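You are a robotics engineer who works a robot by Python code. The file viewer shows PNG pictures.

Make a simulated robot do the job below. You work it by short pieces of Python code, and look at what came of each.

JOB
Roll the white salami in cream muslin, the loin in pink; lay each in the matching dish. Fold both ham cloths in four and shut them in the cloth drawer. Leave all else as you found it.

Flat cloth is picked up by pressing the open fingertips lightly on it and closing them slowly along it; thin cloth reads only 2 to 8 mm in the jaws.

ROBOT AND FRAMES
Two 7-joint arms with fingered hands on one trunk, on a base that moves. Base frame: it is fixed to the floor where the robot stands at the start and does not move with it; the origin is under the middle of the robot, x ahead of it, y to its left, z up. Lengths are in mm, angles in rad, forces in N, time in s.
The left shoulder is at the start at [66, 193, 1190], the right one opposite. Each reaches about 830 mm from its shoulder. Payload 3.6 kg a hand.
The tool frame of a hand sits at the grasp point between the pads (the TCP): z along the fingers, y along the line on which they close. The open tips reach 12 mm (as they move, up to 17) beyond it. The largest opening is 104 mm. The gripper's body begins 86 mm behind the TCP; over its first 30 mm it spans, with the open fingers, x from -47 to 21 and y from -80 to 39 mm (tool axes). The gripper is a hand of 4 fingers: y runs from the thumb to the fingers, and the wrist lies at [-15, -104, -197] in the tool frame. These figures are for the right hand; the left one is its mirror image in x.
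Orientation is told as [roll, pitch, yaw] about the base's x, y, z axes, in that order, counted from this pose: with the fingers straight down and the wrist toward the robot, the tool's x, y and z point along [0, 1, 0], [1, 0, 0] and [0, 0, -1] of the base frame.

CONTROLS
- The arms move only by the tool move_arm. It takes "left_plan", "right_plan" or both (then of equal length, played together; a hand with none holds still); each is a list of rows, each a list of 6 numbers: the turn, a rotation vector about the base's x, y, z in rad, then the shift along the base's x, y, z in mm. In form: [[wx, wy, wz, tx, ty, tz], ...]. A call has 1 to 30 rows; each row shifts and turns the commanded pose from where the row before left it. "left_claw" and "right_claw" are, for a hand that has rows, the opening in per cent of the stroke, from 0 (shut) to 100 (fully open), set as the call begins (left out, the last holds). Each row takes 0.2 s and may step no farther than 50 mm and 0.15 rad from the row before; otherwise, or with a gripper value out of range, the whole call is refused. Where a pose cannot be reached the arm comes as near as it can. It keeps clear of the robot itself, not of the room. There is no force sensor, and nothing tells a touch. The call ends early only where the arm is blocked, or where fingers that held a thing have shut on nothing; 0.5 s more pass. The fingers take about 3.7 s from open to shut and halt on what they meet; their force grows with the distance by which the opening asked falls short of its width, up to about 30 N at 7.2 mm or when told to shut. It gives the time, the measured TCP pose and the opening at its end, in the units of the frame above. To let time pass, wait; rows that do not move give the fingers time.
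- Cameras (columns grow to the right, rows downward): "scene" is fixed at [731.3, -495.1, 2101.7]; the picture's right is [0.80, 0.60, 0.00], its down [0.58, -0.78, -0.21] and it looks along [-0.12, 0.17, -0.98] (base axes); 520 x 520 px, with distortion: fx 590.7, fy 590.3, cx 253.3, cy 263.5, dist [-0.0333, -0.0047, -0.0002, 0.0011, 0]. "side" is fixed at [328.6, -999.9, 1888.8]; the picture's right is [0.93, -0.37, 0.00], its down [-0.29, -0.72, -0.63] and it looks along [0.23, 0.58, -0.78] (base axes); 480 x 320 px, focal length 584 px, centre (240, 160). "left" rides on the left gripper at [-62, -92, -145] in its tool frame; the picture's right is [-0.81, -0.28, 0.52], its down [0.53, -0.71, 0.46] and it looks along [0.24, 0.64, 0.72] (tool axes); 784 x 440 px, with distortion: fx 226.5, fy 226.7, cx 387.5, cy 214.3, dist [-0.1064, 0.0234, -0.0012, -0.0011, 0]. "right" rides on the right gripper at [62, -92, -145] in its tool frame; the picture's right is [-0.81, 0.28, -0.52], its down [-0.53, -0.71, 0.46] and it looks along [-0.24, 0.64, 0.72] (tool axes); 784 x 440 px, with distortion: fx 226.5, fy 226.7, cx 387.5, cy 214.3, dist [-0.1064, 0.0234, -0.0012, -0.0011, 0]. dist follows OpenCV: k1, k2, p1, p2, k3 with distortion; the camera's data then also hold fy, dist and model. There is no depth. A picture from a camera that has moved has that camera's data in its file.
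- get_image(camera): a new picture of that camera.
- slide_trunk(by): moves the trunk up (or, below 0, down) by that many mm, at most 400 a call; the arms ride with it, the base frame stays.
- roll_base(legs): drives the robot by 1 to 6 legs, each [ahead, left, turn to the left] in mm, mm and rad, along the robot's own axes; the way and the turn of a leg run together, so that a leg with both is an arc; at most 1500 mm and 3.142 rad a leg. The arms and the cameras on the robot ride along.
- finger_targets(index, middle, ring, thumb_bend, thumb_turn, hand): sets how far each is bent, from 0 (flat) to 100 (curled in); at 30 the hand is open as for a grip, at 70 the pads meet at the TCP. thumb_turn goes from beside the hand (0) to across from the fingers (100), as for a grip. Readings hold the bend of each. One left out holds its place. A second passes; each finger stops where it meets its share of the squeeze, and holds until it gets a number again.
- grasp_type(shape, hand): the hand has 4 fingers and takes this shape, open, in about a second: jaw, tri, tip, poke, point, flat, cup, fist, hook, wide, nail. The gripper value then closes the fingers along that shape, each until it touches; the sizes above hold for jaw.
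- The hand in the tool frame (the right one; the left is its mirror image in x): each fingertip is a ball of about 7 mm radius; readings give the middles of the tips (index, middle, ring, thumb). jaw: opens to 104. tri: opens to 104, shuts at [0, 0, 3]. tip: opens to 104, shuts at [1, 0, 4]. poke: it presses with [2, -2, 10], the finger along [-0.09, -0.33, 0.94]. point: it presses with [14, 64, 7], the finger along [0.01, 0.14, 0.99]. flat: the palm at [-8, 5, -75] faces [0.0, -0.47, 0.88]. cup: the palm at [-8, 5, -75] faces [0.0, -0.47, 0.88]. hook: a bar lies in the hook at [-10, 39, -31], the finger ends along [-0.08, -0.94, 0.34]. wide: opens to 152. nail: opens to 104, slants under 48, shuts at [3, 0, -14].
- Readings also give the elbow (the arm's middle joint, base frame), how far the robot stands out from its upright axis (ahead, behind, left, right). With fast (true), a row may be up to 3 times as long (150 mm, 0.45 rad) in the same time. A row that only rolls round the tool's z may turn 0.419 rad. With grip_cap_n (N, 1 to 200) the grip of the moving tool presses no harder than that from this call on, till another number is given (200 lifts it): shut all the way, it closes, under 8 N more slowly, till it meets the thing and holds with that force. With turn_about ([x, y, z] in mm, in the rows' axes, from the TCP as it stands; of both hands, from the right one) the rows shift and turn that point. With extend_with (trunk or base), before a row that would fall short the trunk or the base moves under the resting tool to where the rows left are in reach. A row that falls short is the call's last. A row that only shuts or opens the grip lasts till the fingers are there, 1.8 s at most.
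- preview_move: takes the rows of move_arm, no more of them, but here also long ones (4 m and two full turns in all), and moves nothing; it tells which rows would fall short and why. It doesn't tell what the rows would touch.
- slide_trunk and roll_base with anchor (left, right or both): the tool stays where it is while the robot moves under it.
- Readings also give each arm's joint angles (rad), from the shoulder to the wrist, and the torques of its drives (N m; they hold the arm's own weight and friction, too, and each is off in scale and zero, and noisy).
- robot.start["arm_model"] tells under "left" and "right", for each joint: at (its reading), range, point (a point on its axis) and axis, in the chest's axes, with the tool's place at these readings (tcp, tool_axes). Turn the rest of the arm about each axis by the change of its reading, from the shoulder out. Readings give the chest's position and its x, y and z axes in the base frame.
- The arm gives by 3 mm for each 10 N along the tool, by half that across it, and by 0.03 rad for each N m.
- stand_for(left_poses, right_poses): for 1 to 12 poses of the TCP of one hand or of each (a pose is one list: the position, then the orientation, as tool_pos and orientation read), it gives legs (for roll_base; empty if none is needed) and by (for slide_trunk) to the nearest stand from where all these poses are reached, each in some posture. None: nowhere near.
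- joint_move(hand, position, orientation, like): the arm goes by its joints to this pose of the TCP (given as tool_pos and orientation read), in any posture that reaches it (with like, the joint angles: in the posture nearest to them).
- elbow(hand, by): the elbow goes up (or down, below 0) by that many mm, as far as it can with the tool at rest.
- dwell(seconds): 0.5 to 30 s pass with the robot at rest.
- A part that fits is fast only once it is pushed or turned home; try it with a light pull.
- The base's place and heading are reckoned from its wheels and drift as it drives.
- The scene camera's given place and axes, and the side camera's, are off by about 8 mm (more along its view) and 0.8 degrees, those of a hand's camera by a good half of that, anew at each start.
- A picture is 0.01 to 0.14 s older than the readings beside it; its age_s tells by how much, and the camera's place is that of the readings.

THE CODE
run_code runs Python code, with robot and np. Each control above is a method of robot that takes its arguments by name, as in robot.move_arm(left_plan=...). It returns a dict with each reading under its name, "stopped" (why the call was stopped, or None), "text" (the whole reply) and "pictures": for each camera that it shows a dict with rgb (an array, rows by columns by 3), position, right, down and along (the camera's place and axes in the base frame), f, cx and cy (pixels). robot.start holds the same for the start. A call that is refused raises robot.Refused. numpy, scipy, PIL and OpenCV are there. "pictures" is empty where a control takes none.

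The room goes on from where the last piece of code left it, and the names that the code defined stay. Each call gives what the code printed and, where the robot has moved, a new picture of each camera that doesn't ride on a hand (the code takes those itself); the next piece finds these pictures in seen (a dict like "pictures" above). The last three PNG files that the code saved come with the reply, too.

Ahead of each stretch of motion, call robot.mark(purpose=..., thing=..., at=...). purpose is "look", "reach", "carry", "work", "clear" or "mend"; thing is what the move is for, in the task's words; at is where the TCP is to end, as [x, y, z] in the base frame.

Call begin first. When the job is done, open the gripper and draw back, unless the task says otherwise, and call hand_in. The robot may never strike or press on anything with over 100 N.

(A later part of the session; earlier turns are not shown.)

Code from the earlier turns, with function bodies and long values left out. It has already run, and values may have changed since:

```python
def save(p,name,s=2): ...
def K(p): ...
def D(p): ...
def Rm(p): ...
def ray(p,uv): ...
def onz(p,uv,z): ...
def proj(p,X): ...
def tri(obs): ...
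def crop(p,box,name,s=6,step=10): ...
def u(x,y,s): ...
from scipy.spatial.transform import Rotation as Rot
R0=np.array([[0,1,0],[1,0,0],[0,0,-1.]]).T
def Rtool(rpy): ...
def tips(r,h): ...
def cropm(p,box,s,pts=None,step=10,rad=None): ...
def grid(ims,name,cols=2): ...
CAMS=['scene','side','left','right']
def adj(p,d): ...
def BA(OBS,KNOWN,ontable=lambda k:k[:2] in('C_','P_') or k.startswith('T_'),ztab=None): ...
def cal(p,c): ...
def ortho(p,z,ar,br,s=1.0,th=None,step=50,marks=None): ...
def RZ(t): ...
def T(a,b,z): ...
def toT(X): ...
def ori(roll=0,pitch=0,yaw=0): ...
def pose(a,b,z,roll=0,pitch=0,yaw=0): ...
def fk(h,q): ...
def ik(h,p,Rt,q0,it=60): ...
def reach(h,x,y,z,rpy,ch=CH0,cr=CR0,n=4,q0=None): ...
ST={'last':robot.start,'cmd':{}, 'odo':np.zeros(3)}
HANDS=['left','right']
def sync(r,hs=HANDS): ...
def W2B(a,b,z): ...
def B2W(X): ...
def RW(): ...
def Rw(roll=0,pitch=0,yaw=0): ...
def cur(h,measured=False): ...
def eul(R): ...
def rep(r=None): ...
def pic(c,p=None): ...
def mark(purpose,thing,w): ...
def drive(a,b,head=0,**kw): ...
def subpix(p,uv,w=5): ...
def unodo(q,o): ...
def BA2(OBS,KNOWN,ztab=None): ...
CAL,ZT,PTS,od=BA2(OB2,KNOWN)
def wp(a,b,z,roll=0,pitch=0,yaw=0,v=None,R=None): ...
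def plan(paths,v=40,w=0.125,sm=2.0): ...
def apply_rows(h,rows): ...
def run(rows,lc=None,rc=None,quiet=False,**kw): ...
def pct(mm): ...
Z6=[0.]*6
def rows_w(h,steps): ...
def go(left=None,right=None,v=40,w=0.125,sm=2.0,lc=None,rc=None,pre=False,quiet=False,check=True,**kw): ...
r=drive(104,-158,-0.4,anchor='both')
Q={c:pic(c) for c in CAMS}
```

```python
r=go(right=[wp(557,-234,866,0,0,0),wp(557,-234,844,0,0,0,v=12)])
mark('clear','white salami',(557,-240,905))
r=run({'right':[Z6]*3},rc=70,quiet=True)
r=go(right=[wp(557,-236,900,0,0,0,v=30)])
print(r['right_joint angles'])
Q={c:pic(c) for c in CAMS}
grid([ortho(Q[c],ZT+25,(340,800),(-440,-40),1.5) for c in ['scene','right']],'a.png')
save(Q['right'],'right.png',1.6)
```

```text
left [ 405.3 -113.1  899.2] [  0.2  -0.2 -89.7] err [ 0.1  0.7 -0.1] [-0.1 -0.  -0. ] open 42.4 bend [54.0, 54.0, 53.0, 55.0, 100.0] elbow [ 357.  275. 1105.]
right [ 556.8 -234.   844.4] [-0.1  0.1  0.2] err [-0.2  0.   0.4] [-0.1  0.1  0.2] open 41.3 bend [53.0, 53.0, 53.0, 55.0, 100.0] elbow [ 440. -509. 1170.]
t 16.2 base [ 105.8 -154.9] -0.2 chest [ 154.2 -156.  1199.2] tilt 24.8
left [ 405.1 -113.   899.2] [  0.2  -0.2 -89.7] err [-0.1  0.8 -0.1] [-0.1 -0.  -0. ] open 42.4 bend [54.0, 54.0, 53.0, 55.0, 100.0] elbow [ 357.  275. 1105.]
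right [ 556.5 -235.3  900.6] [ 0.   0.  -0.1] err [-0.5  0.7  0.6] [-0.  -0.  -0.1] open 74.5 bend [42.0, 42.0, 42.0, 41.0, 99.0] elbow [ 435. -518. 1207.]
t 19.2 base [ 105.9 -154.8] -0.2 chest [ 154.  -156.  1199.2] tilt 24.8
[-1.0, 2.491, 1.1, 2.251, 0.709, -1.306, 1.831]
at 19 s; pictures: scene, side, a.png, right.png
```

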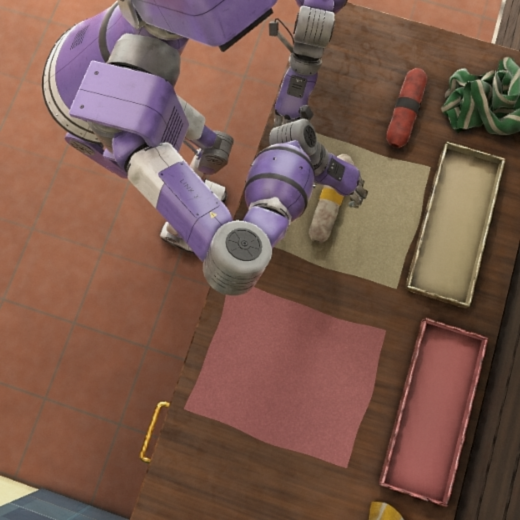

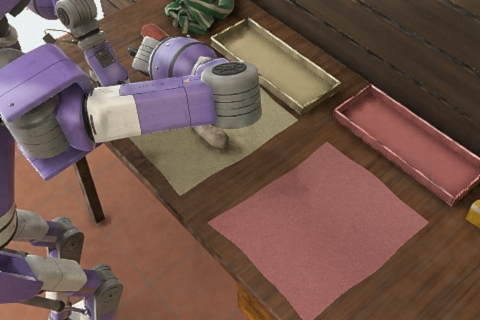

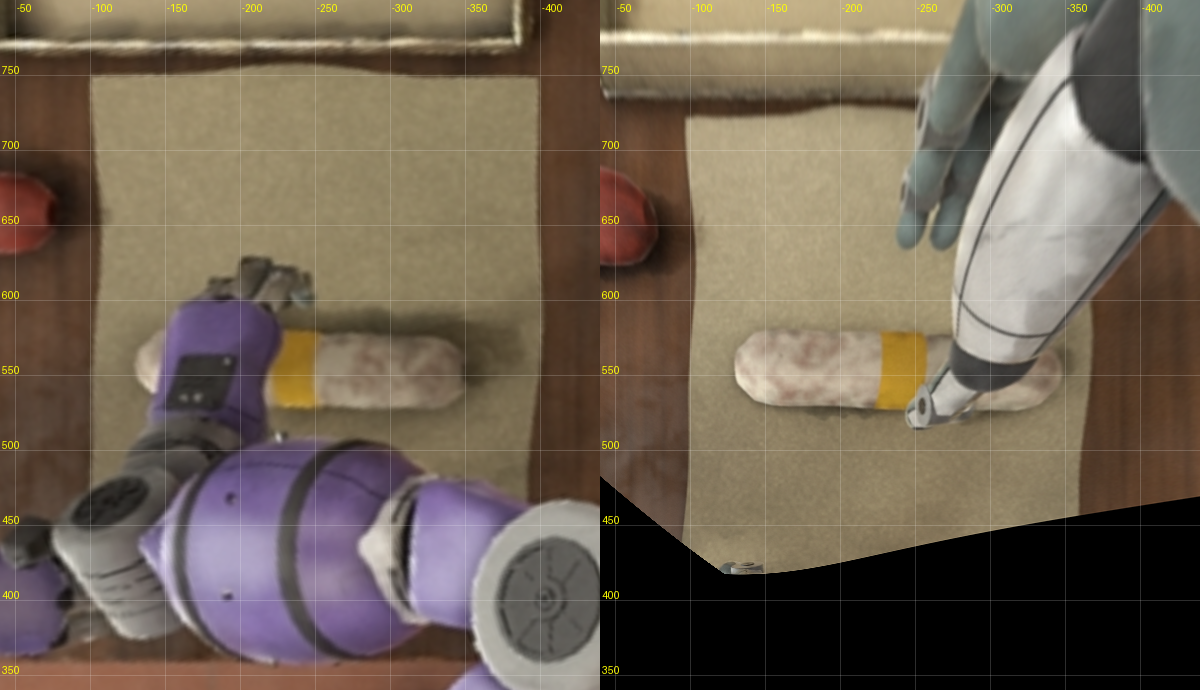

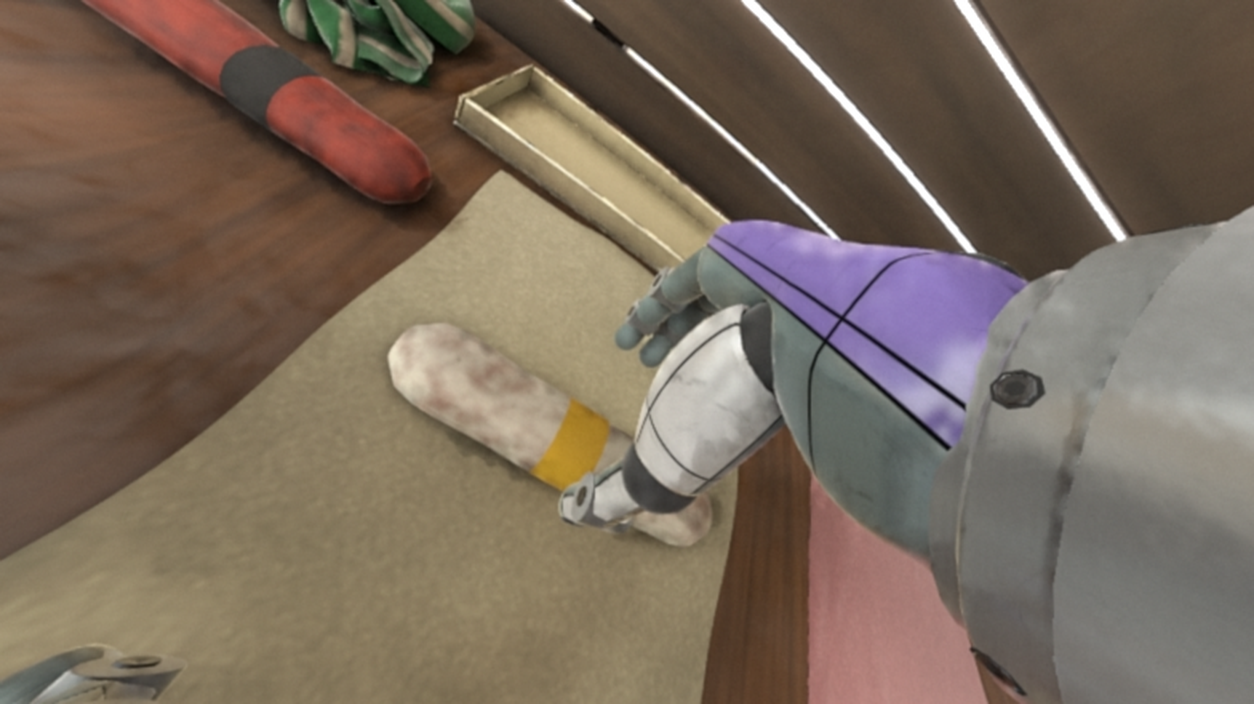

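```python
def chest(r=None):
    r=r or ST['last'];return np.array(r['chest position']),np.array(r['chest axes']).T
def ikw(h,w,q0):
    ch,cr=chest();return ik(h,cr.T@(W2B(*w[0])-ch),cr.T@RW()@w[1],q0)
def fkw(h,q):
    ch,cr=chest();x,R,P,A=fk(h,q);return B2W(ch+cr@x),RW().T@cr@R,np.array([B2W(ch+cr@p) for p in P])
qs=np.array(ST['last']['right_joint angles'])
print(fkw('right',qs)[0])
tg=wp(405,-352,900,0,0,90)
for q0 in [[1.6,1.3,-1.5,2.4,1.5,-.86,-.5],[1.2,1.5,-1.2,2.4,1.5,-.86,-.5],[0.5,1.6,-.5,2.4,1.5,-.86,-.5],[-1,1.6,1,2.4,1.5,-.86,-.5],[2,1.3,-1.5,2.4,1.5,-.86,-.5]]:
    q,ep,er=ikw('right',tg,q0);print(q.round(2).tolist(),round(ep,1),round(er,3),'elbow',fkw('right',q)[2][3])
    print('   ',[fkw('right',qs+(q-qs)*t)[0].round().tolist() for t in (.2,.4,.6,.8)])
```

```text
[ 557.1 -235.3  901. ]
[1.59, 1.48, -1.49, 2.35, 1.8, -0.89, -0.91] 0.2 0.0 elbow [ 223.4 -656.8 1168.4]
    [[548.0, -439.0, 936.0], [473.0, -554.0, 956.0], [409.0, -548.0, 926.0], [398.0, -460.0, 895.0]]
[1.26, 1.47, -1.14, 2.35, 1.78, -0.92, -0.9] 0.1 0.0 elbow [ 220.2 -656.6 1159.3]
    [[547.0, -421.0, 928.0], [481.0, -531.0, 947.0], [420.0, -536.0, 926.0], [401.0, -461.0, 898.0]]
[0.61, 1.37, -0.43, 2.35, 1.72, -1.06, -0.87] 0.0 0.0 elbow [ 208.1 -652.1 1121.5]
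    [[545.0, -393.0, 918.0], [491.0, -489.0, 930.0], [435.0, -506.0, 919.0], [408.0, -453.0, 898.0]]
[-0.96, 1.67, 1.04, 2.35, 1.83, -0.82, -0.93] 0.2 0.001 elbow [ 229.6 -656.5 1184.3]
    [[513.0, -293.0, 882.0], [469.0, -331.0, 877.0], [434.0, -351.0, 879.0], [411.0, -356.0, 887.0]]
[1.78, 1.48, -1.68, 2.35, 1.81, -0.87, -0.91] 0.0 0.0 elbow [ 225.3 -656.8 1172.9]
    [[549.0, -449.0, 940.0], [467.0, -566.0, 961.0], [404.0, -553.0, 925.0], [397.0, -457.0, 894.0]]
at 19 s; pictures: none, as the robot has not moved
```

```python
mark('reach','cream muslin',(405,-352,835))
r=go(right=[wp(425,-352,905,0,0,82)],rc=42)
qs=np.array(r['right_joint angles']);print(qs.tolist())
tg=wp(405,-352,890,0,0,90)
for q0 in [[1.6,1.3,-1.5,2.4,1.5,-.86,-.5],[1.2,1.5,-1.2,2.4,1.5,-.86,-.5]]:
    q,ep,er=ikw('right',tg,q0);print(q.round(2).tolist(),round(ep,1),round(er,3),'elbow',fkw('right',q)[2][3])
    print('   ',[fkw('right',qs+(q-qs)*t)[0].round().tolist() for t in (.2,.4,.6,.8)])
```

```text
left [ 405.2 -113.1  899.4] [  0.2  -0.2 -89.7] err [0.  0.7 0.1] [-0.1 -0.  -0. ] open 42.4 bend [54.0, 54.0, 53.0, 55.0, 100.0] elbow [ 357.  275. 1105.]
right [ 424.9 -351.9  905.3] [-0.1 -0.4 82. ] err [-0.1  0.1  0.3] [ 0.4 -0.2  0. ] open 43.7 bend [54.0, 53.0, 53.0, 53.0, 100.0] elbow [ 352. -528. 1373.]
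t 22.5 base [ 105.9 -154.9] -0.2 chest [ 154.1 -156.  1199.1] tilt 24.8
[-0.208, 2.545, -0.161, 2.335, 0.864, 0.353, 0.361]
[1.57, 1.47, -1.51, 2.34, 1.78, -0.86, -0.92] 0.0 0.0 elbow [ 225.8 -656.3 1165.4]
    [[472.0, -457.0, 931.0], [463.0, -512.0, 927.0], [444.0, -493.0, 899.0], [428.0, -424.0, 882.0]]
[1.25, 1.46, -1.16, 2.34, 1.76, -0.9, -0.91] 0.1 0.0 elbow [ 221.8 -656.  1155.8]
    [[472.0, -441.0, 924.0], [469.0, -492.0, 921.0], [449.0, -483.0, 899.0], [429.0, -425.0, 883.0]]
at 22 s; pictures: scene, side
```

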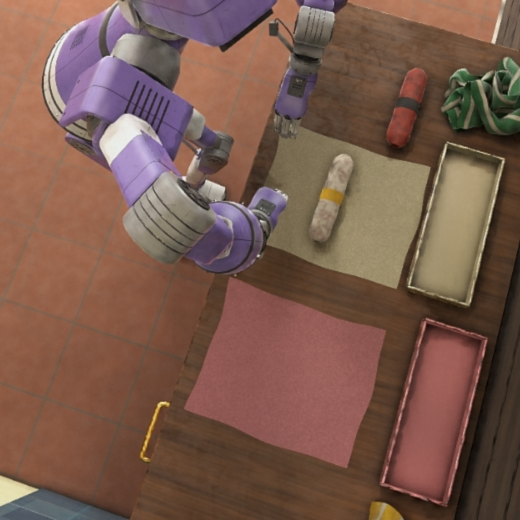

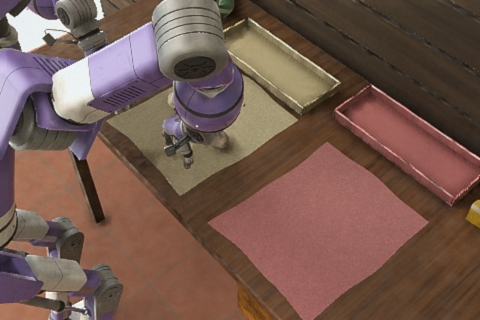

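```python
def jmove(h,w,like=None):
    e=Rot.from_matrix(RW()@w[1]@R0.T).as_euler('xyz')
    kw={} if like is None else dict(like=[float(x) for x in like])
    r=robot.joint_move(hand=h,position=[float(x) for x in W2B(*w[0])],orientation=[float(x) for x in e],**kw)
    sync(r,[h]);rep(r);print(r[h+'_joint angles']);return r
q,ep,er=ikw('right',wp(405,-352,895,0,0,90),[1.4,1.3,-1.3,2.4,1.5,-.86,-.5]);print(q.round(2).tolist())
r=jmove('right',wp(405,-352,895,0,0,90),q)
Q={c:pic(c) for c in CAMS}
grid([ortho(Q[c],ZT,(340,620),(-440,-40),1.8) for c in ['scene','right','left']],'a.png')
```

```text
[1.39, 1.47, -1.29, 2.34, 1.78, -0.89, -0.91]
left [ 405.2 -113.2  899.4] [  0.2  -0.2 -89.7] err [0.  0.6 0.1] [-0.1 -0.  -0. ] open 42.4 bend [54.0, 54.0, 53.0, 55.0, 100.0] elbow [ 357.  275. 1105.]
right [ 405.  -351.6  895.2] [ 0.1  0.  89.9] err [0. 0. 0.] [0. 0. 0.] open 43.7 bend [54.0, 53.0, 53.0, 53.0, 100.0] elbow [ 222. -656. 1159.]
t 25.6 base [ 105.8 -154.9] -0.2 chest [ 153.6 -156.  1200. ] tilt 24.7
[1.3, 1.464, -1.204, 2.34, 1.77, -0.904, -0.902]
at 26 s; pictures: scene, side, a.png
```

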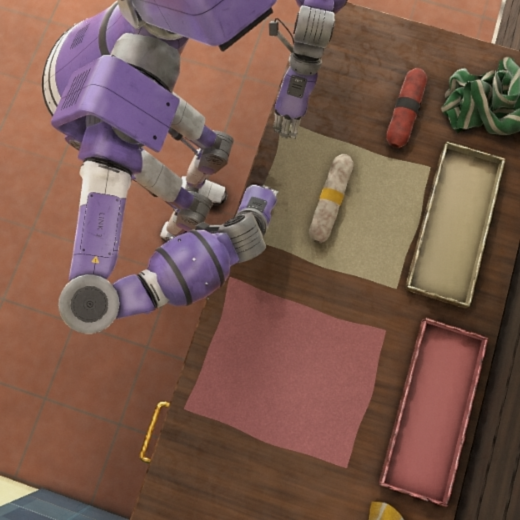

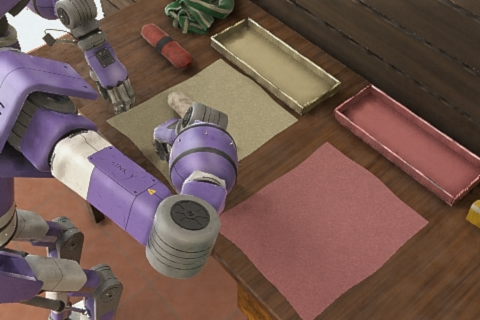

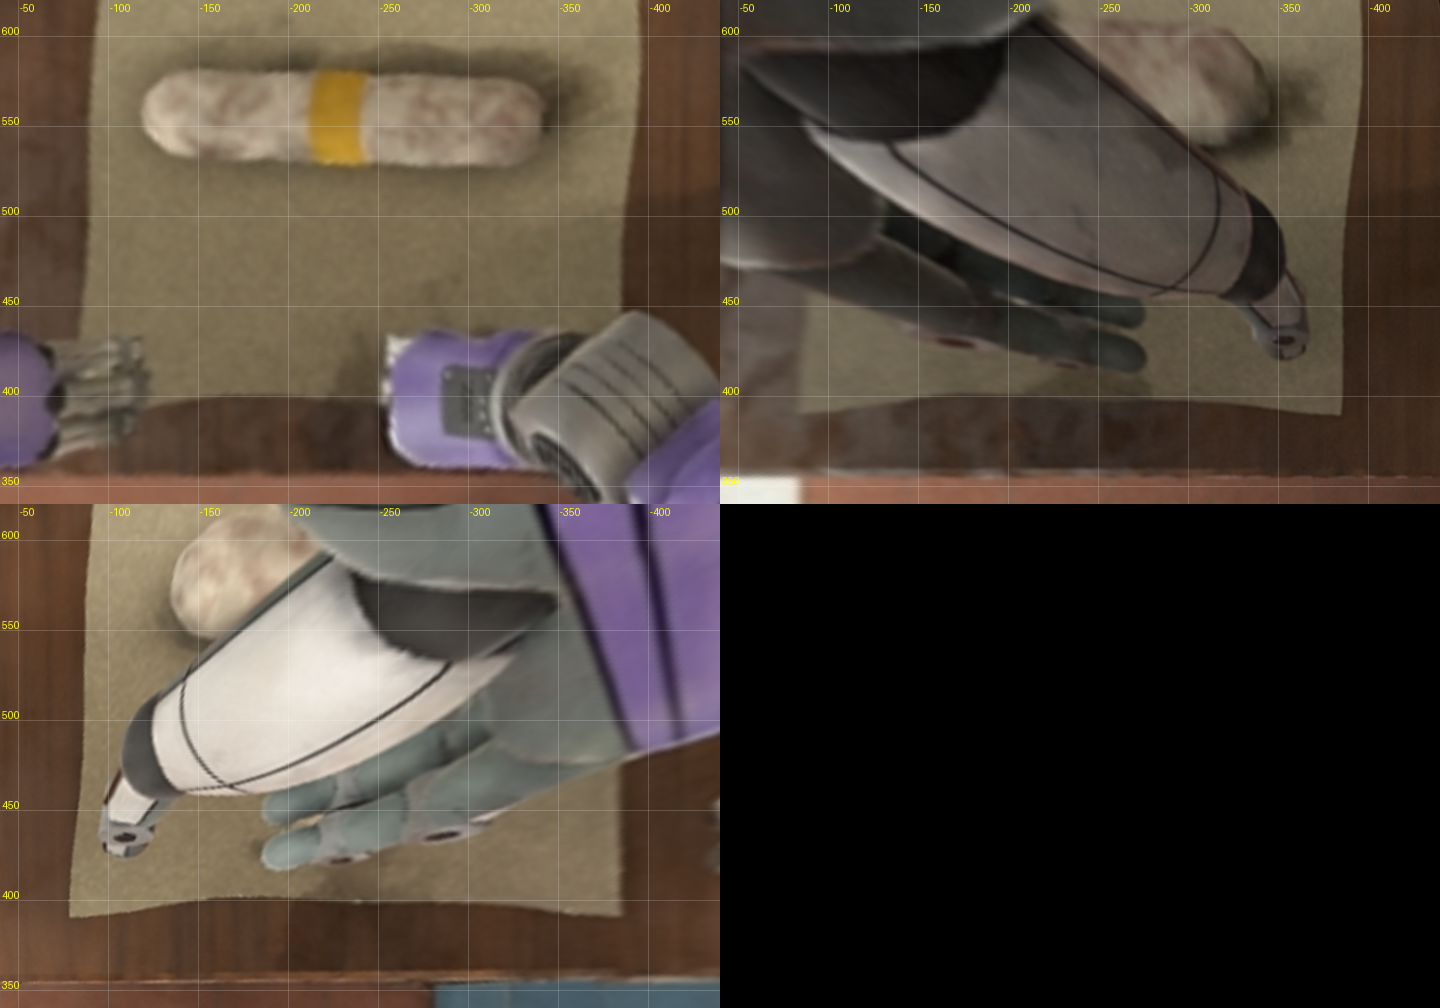

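```python
def force(h,r,r0):
    ch,cr=chest(r);x,R,P,A=fk(h,r[h+'_joint angles']);J=np.cross(A,x-P).T/1000
    dt=np.array(r[h+'_joint torques'])-np.array(r0[h+'_joint torques'])
    return -(RW().T@cr@np.linalg.lstsq(J.T,dt,rcond=None)[0])
mark('reach','cream muslin',(414,-342,831))
r0=go(left=[wp(414,-122,860,0,0,-90),wp(414,-122,837,0,0,-90,v=15)],right=[wp(414,-342,860,0,0,90),wp(414,-342,837,0,0,90,v=15)])
def step(d,n=1,hs=HANDS,**kw): return run({h:rows_w(h,[np.array(d[h] if isinstance(d,dict) else d,float)/n]*n) for h in hs},**kw)
r=step((0,0,-5),2)
for h in HANDS: print(h,force(h,r,r0),r[h+'_fingertips'])
```

```text
left [ 413.9 -121.6  837.1] [  0.    0.  -90.1] err [-0.1  0.4  0.1] [ 0.  -0.  -0.1] open 42.4 bend [54.0, 54.0, 53.0, 55.0, 100.0] elbow [ 357.  261. 1074.]
right [ 414.  -341.7  836.5] [ 0.1  0.1 89.9] err [-0.   0.3 -0.5] [-0.1  0.1 -0.1] open 43.7 bend [54.0, 53.0, 53.0, 53.0, 100.0] elbow [ 242. -646. 1126.]
t 27.1 base [ 105.9 -154.8] -0.2 chest [ 153.7 -156.  1200. ] tilt 24.7
left [ 414.1 -121.6  832.2] [  0.   -0.1 -90.1] err [0.1 0.4 0.2] [-0.1  0.  -0.1] open 42.7 bend [54.0, 54.0, 53.0, 55.0, 100.0] elbow [ 356.  260. 1071.]
right [ 413.9 -341.6  831.9] [ 0.1  0.  89.9] err [-0.1  0.4 -0.1] [ 0.   0.1 -0.1] open 43.7 bend [54.0, 53.0, 53.0, 53.0, 100.0] elbow [ 243. -647. 1124.]
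t 27.8 base [ 105.9 -154.8] -0.2 chest [ 153.7 -156.  1200. ] tilt 24.7
left [-0.2  1.3  0.2] [[-6.3, 28.6, 4.4], [10.5, 29.7, 4.1], [27.2, 29.9, -0.2], [0.0, -29.6, 2.9]]
right [-1.  -1.4  2.6] [[6.3, 27.7, 4.4], [-11.3, 29.1, 3.8], [-27.8, 30.5, 0.6], [0.6, -28.8, 2.9]]
at 28 s; pictures: scene, side
```

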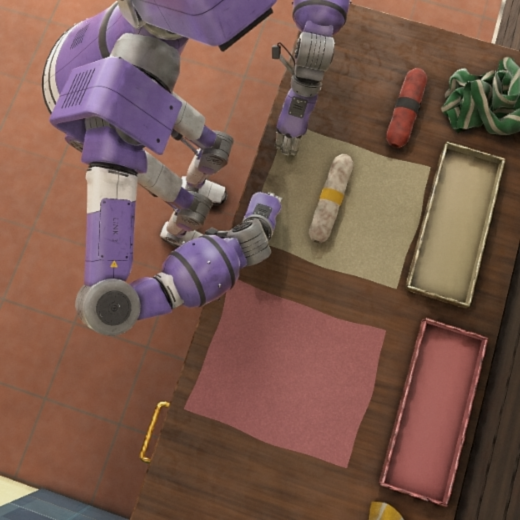

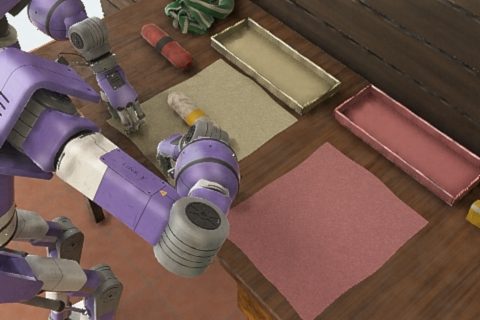

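```python
r=step((0,0,-3),1)
for h in HANDS: print(h,force(h,r,r0),r[h+'_fingertips'])
```

```text
left [ 413.9 -121.7  831.9] [  0.1  -0.1 -90.1] err [-0.1  0.3  2.9] [-0.1 -0.1 -0.1] open 42.9 bend [54.0, 54.0, 53.0, 55.0, 100.0] elbow [ 356.  260. 1071.]
right [ 414.  -341.7  831.5] [ 0.   0.  89.8] err [-0.   0.3  2.5] [ 0.   0.  -0.2] open 44.0 bend [54.0, 53.0, 53.0, 53.0, 100.0] elbow [ 243. -647. 1124.]
t 28.2 base [ 105.9 -154.8] -0.2 chest [ 153.  -155.7 1200.3] tilt 24.7
left [0.3 3.3 9.1] [[-6.3, 28.0, 4.0], [10.5, 29.7, 4.1], [27.2, 29.9, -0.2], [0.0, -29.6, 2.9]]
right [-1.6 -1.6  9.8] [[6.3, 27.7, 4.4], [-11.3, 29.1, 3.8], [-27.8, 30.5, 0.6], [0.6, -28.8, 2.9]]
at 28 s; pictures: scene, side
```

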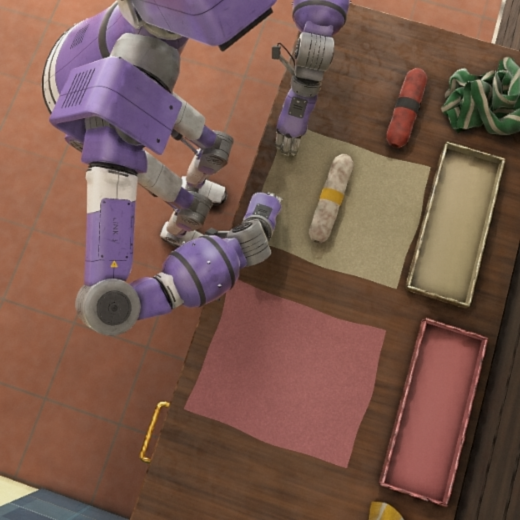

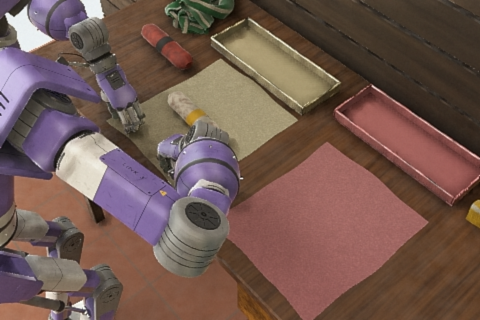

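```python
r=run({'left':rows_w('left',[(0,-2,0)]*7+[(0,0,0)]*3),'right':rows_w('right',[(0,2,0)]*7+[(0,0,0)]*3)},lc=0,rc=0,grip_cap_n=200)
for h in HANDS: print(h,force(h,r,r0),r[h+'_fingertips'])
def hands(box=None,s=3.0,name='h.png'):
    Q={c:pic(c) for c in HANDS}
    bl=(270,90,570,400);br=(205,90,505,400)
    grid([cropm(Q['left'],bl,s*.85,step=50),cropm(Q['right'],br,s*.85,step=50)],name);return Q
Q=hands()
```

```text
left [ 413.2 -136.3  832.9] [  0.2  -0.3 -90.2] err [-0.8 -0.3  3.9] [-0.3 -0.2 -0.2] open 0.0 bend [67.0, 70.0, 72.0, 70.0, 100.0] elbow [ 364.  249. 1064.]
right [ 414.4 -327.4  832.4] [-0.1 -0.1 89.9] err [0.4 0.6 3.4] [ 0.1 -0.1 -0.1] open 0.0 bend [66.0, 70.0, 72.0, 32.0, 100.0] elbow [ 251. -643. 1117.]
t 30.7 base [ 105.8 -154.9] -0.2 chest [ 152.9 -155.8 1200.2] tilt 24.7
left [-0.   1.3  7.5] [[-6.0, 11.1, 3.9], [10.7, 6.0, 5.4], [27.2, -0.2, 1.0], [0.0, -7.1, 4.0]]
right [-0.9 -1.1  8.8] [[5.6, 11.9, 5.2], [-12.7, 3.0, 5.4], [-27.3, 1.3, -0.5], [1.8, -5.2, 4.2]]
at 31 s; pictures: scene, side, h.png
```

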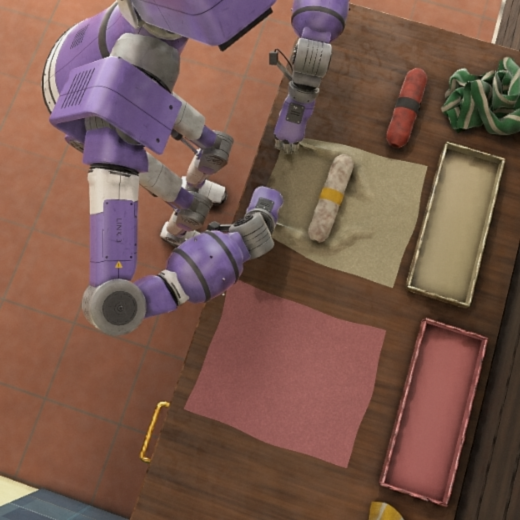

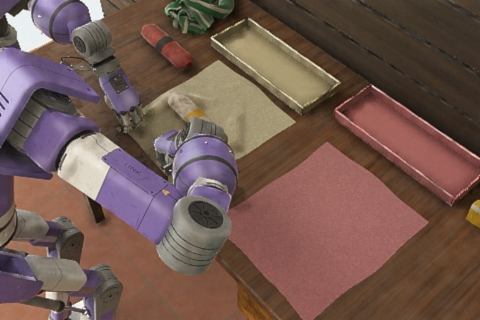

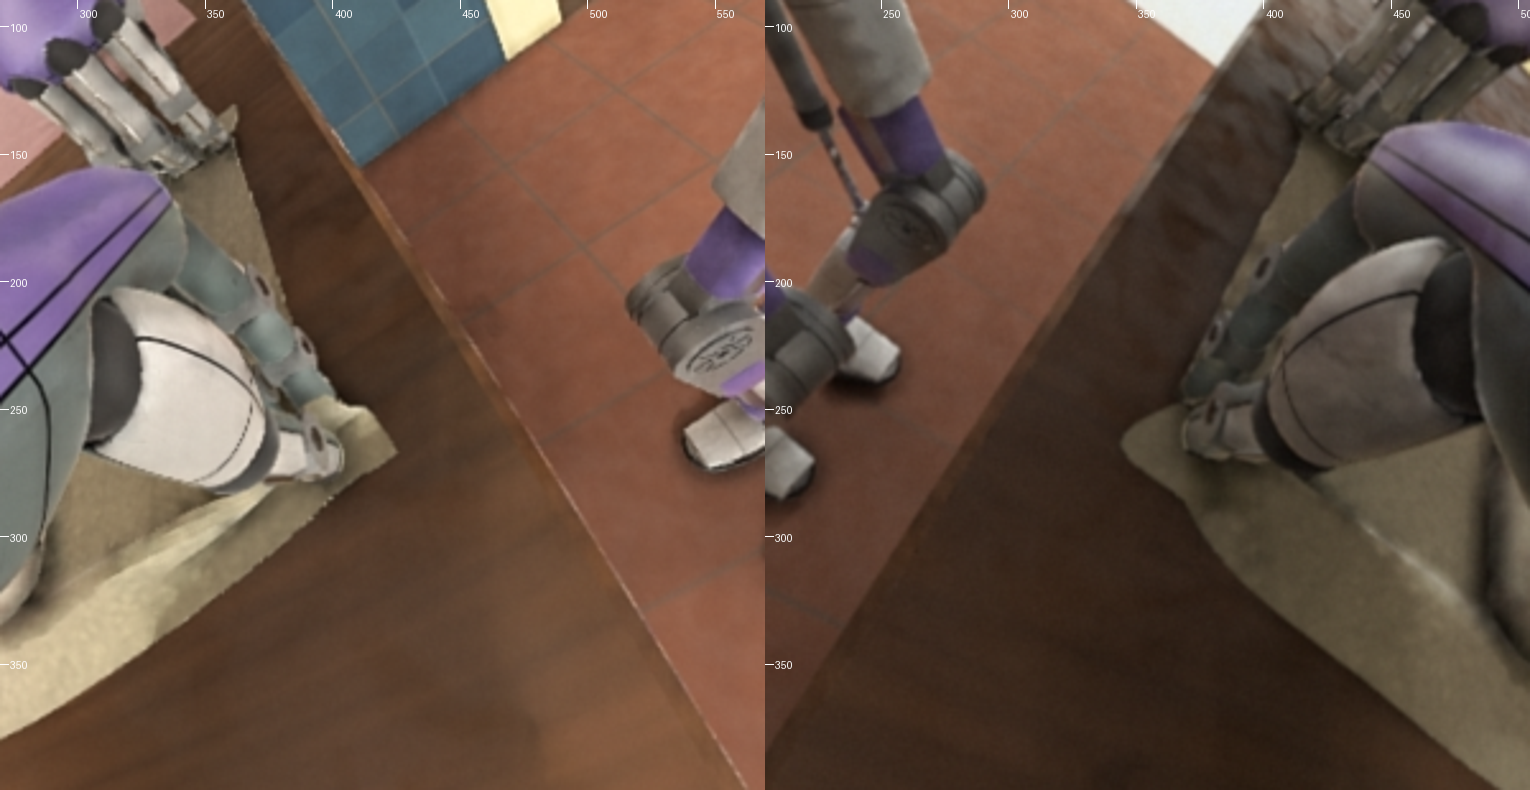

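```python
mark('work','cream muslin',(606,-327,846))
def both(pts,bl,br):
    return dict(left=[wp(a,bl,z,-t,0,-90,v=v) for a,z,t,v in pts],right=[wp(a,br,z,t,0,90,v=v) for a,z,t,v in pts])
r=go(**both([(420,860,0,15),(450,910,4,25),(495,938,8,28)],-137,-329))
for h in HANDS: print(h,r[h+'_fingertips'])
Q=hands()
save(pic('scene'),'scene.png',2.5)
```

```text
left [ 494.4 -136.6  938.2] [ -8.3  -0.2 -90.1] err [-0.6  0.4  0.2] [-0.2  0.3 -0.1] open 0.0 bend [69.0, 70.0, 71.0, 70.0, 100.0] elbow [ 409.  227. 1116.]
right [ 495.4 -329.2  938. ] [ 7.8  0.  90.2] err [ 0.4 -0.2 -0. ] [ 0.  -0.2  0.2] open 0.0 bend [67.0, 71.0, 72.0, 70.0, 100.0] elbow [ 315. -619. 1125.]
t 33.6 base [ 105.8 -154.9] -0.2 chest [ 153.9 -155.9 1199.6] tilt 24.8
left [[-3.2, 9.9, 2.7], [12.9, 4.2, 4.6], [27.3, 1.3, 0.6], [1.7, -3.3, 2.1]]
right [[6.1, 10.4, 4.4], [-10.1, 1.1, 4.4], [-28.3, 0.2, -0.3], [2.3, -2.4, 3.6]]
at 35 s; pictures: scene, side, h.png, scene.png
```

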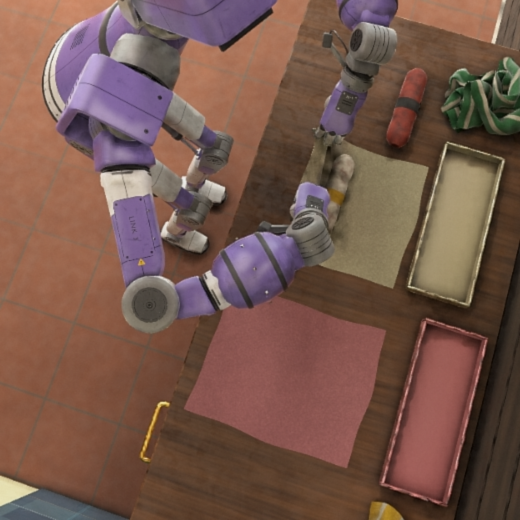

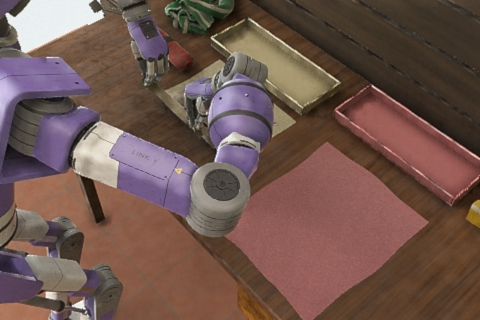

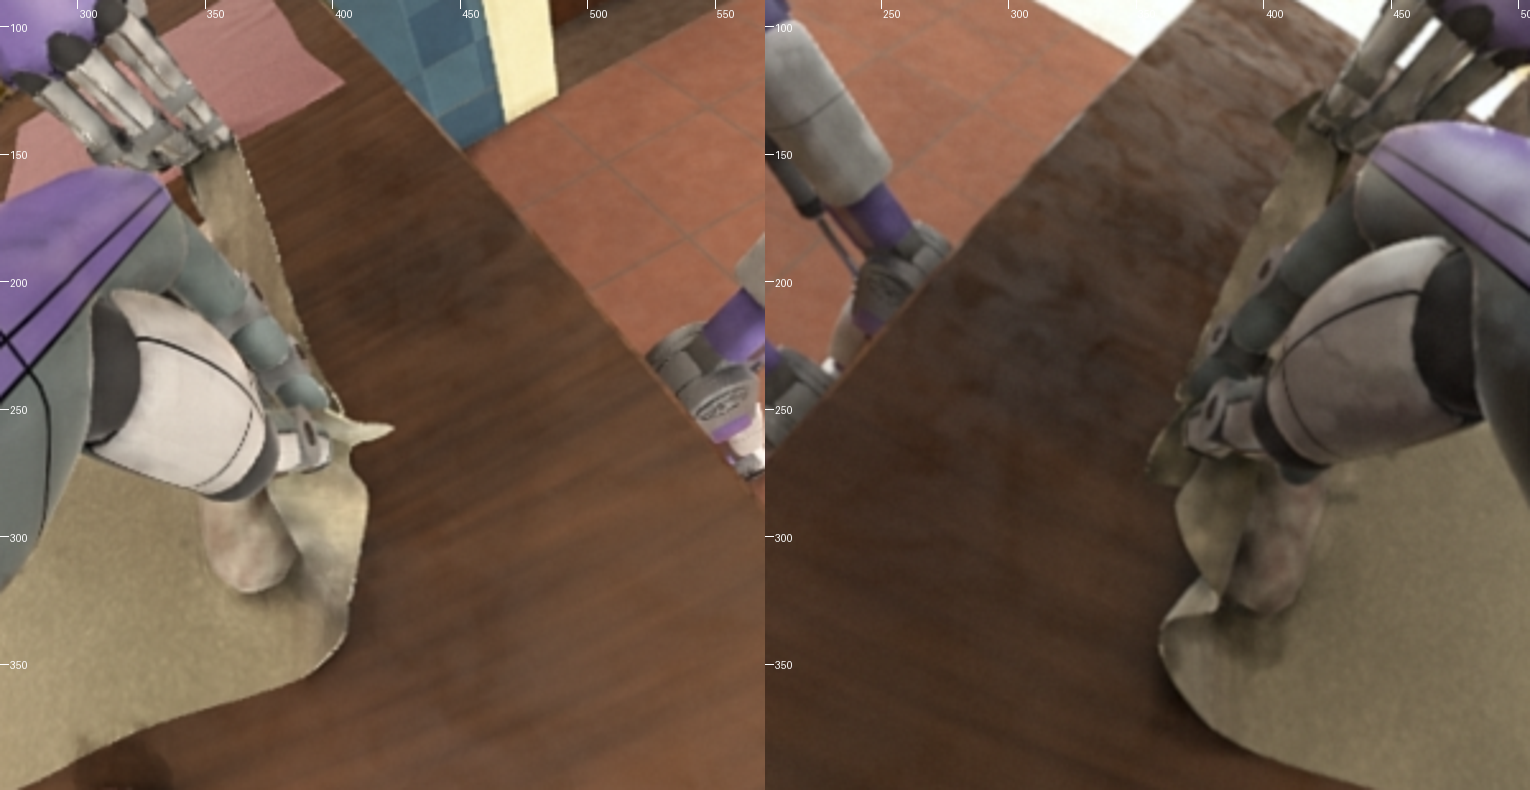

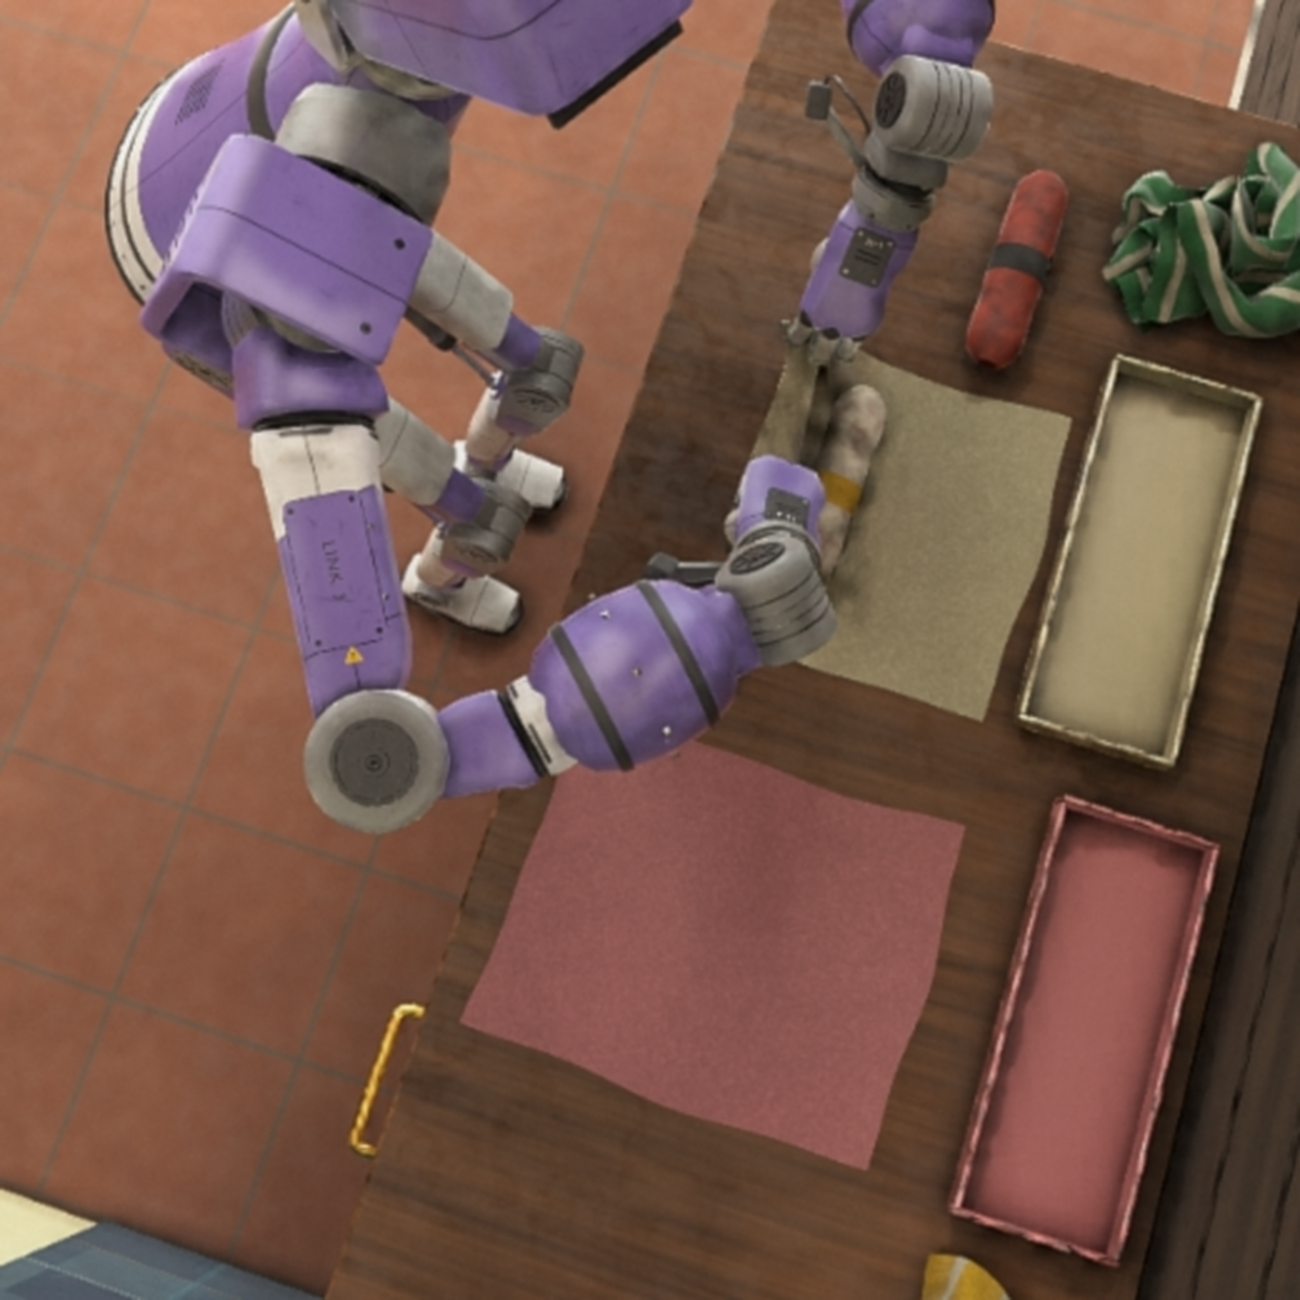

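```python
r=go(**both([(550,938,12,25),(596,910,16,25),(614,876,19,20),(614,850,20,15)],-137,-329))
def allviews(ar=(400,800),br=(-440,-40),z=None,s=1.6):
    Q={c:pic(c) for c in CAMS}
    grid([ortho(Q[c],ZT+25 if z is None else z,ar,br,s) for c in ['scene','side']],'a.png')
    grid([cropm(Q['left'],(230,40,650,440),1.9,step=50),cropm(Q['right'],(130,40,550,440),1.9,step=50)],'h.png');return Q
Q=allviews()
```

```text
left [ 613.2 -136.6  850.1] [-20.    0.  -90.1] err [-0.8  0.4  0.1] [-0.  -0.  -0.1] open 0.0 bend [69.0, 71.0, 71.0, 70.0, 100.0] elbow [ 453.  120. 1079.]
right [ 614.1 -329.3  850. ] [19.5  0.  90.2] err [ 0.1 -0.3 -0. ] [ 0.  -0.5  0.2] open 0.0 bend [67.0, 71.0, 72.0, 70.0, 100.0] elbow [ 419. -506. 1081.]
t 37.4 base [ 105.9 -154.8] -0.2 chest [ 153.7 -156.  1199.7] tilt 24.7
at 37 s; pictures: scene, side, a.png, h.png
```

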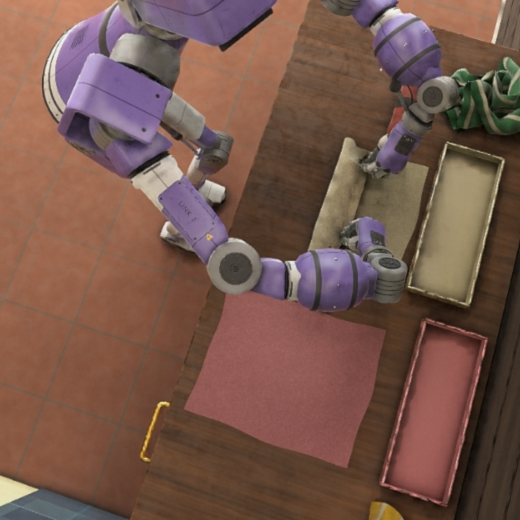

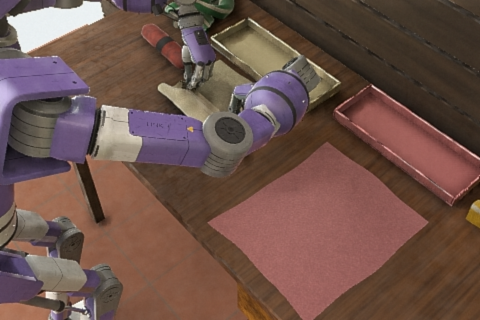

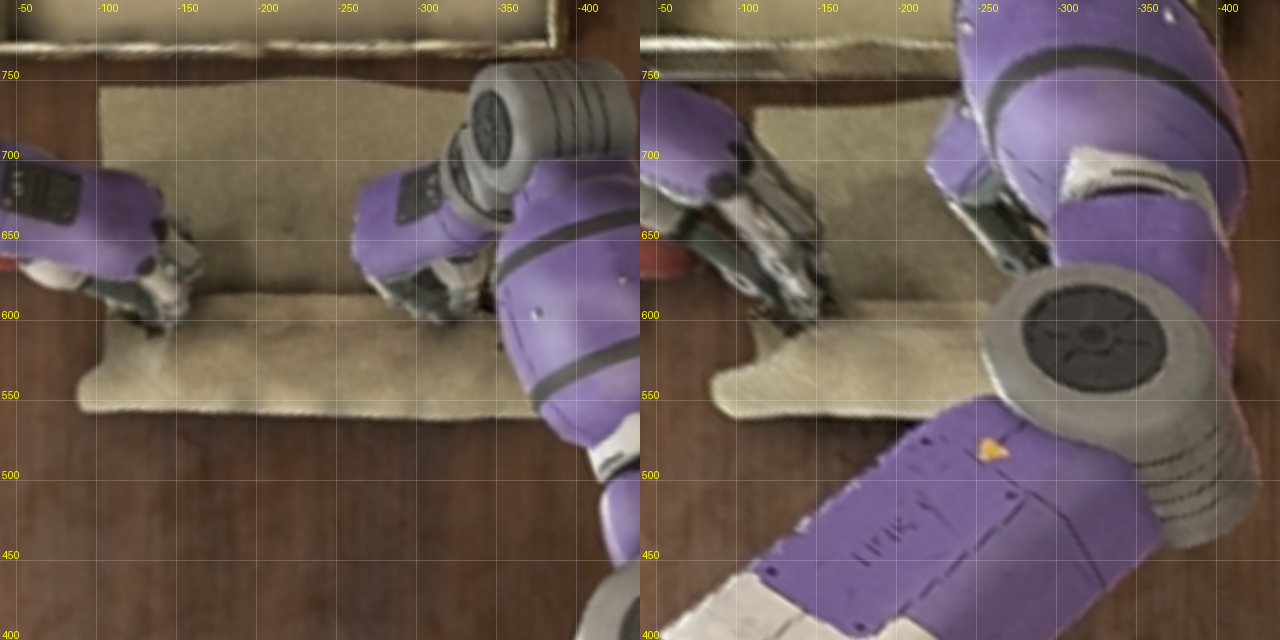

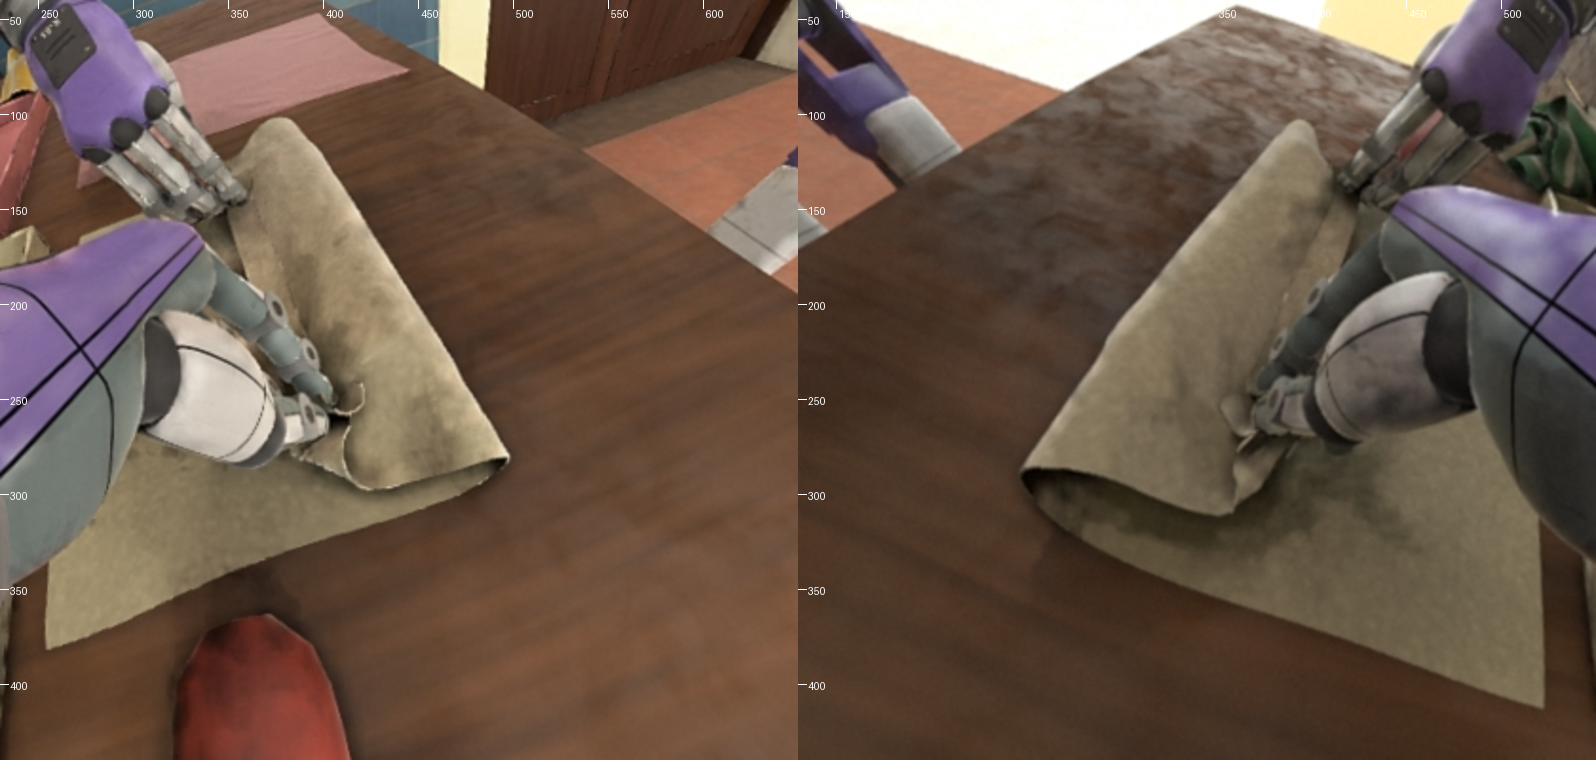

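```python
r=go(**both([(611,840,20,10)],-137,-329),sm=1,quiet=True)
mark('clear','cream muslin',(500,-232,870))
r=run({'left':rows_w('left',[(0,0,0),(0,1.5,0),(0,2,0),(0,2,0)]),'right':rows_w('right',[(0,0,0),(0,-1.5,0),(0,-2,0),(0,-2,0)])},lc=30,rc=30,quiet=True)
Lp=[wp(622,-125,875,-18,0,-90,v=18),wp(630,-90,935,-8,0,-60),wp(640,30,950,0,0,-5)]
Rp=[wp(622,-341,875,18,0,90,v=18),wp(590,-320,925,8,-5,65),wp(500,-232,905,0,-28,0)]
r=go(left=Lp,right=Rp)
print(r['right_joint angles'],r['left_joint angles'])
Q=allviews()
save(Q['left'],'left.png',2)
```

```text
19 rows: right hand would fall short: row 16, 17, 18 (row 16: joint 4 at its end (1 is at the shoulder); short by 12.0 mm and 0.122 rad; the last pose is in reach with the trunk moved by 50.0 mm; with extend_with the robot looks for a place from which the rows are in reach)
Traceback (most recent call last):
  File "code29", line 7, in <module>
    r=go(left=Lp,right=Rp)
  File "code19", line 18, in go
    if 'every row is in reach' not in txt: print(N,'rows:',txt);raise RuntimeError('preview says short; nothing moved')
                                                                ^^^^^^^^^^^^^^^^^^^^^^^^^^^^^^^^^^^^^^^^^^^^^^^^^^^^^^^
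RuntimeError: preview says short; nothing moved
at 40 s; pictures: scene, side
```

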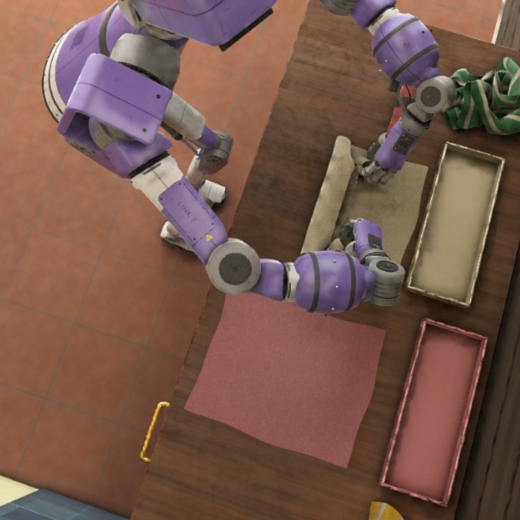

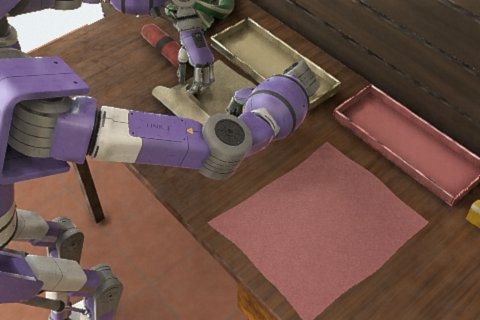

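```python
rep()
Q=allviews()
for z in [905,880,850,815]:
    print(z,[go(right=[wp(622,-341,875,18,0,90,v=18),wp(590,-320,925,8,-5,65),wp(a,-232,905,0,-28,0),wp(a,-232,z,0,-28,0)],pre=True) for a in [520]])
```

```text
left [ 610.8 -131.   840.2] [-19.9   0.1 -90.1] err [-0.2  0.5  0.2] [ 0.1 -0.1 -0.1] open 32.1 bend [58.0, 58.0, 58.0, 57.0, 100.0] elbow [ 450.  123. 1074.]
right [ 610.9 -334.7  840.3] [20.   0.2 90.2] err [-0.1 -0.2  0.3] [-0.2 -0.   0.2] open 32.4 bend [58.0, 58.0, 58.0, 58.0, 100.0] elbow [ 417. -506. 1077.]
t 40.3 base [ 105.9 -154.8] -0.2 chest [ 153.8 -156.1 1199.7] tilt 24.7
18 rows: every row is in reach
905 [True]
19 rows: every row is in reach
880 [True]
20 rows: every row is in reach
850 [True]
21 rows: every row is in reach
815 [True]
at 40 s; pictures: scene, side, a.png, h.png
```

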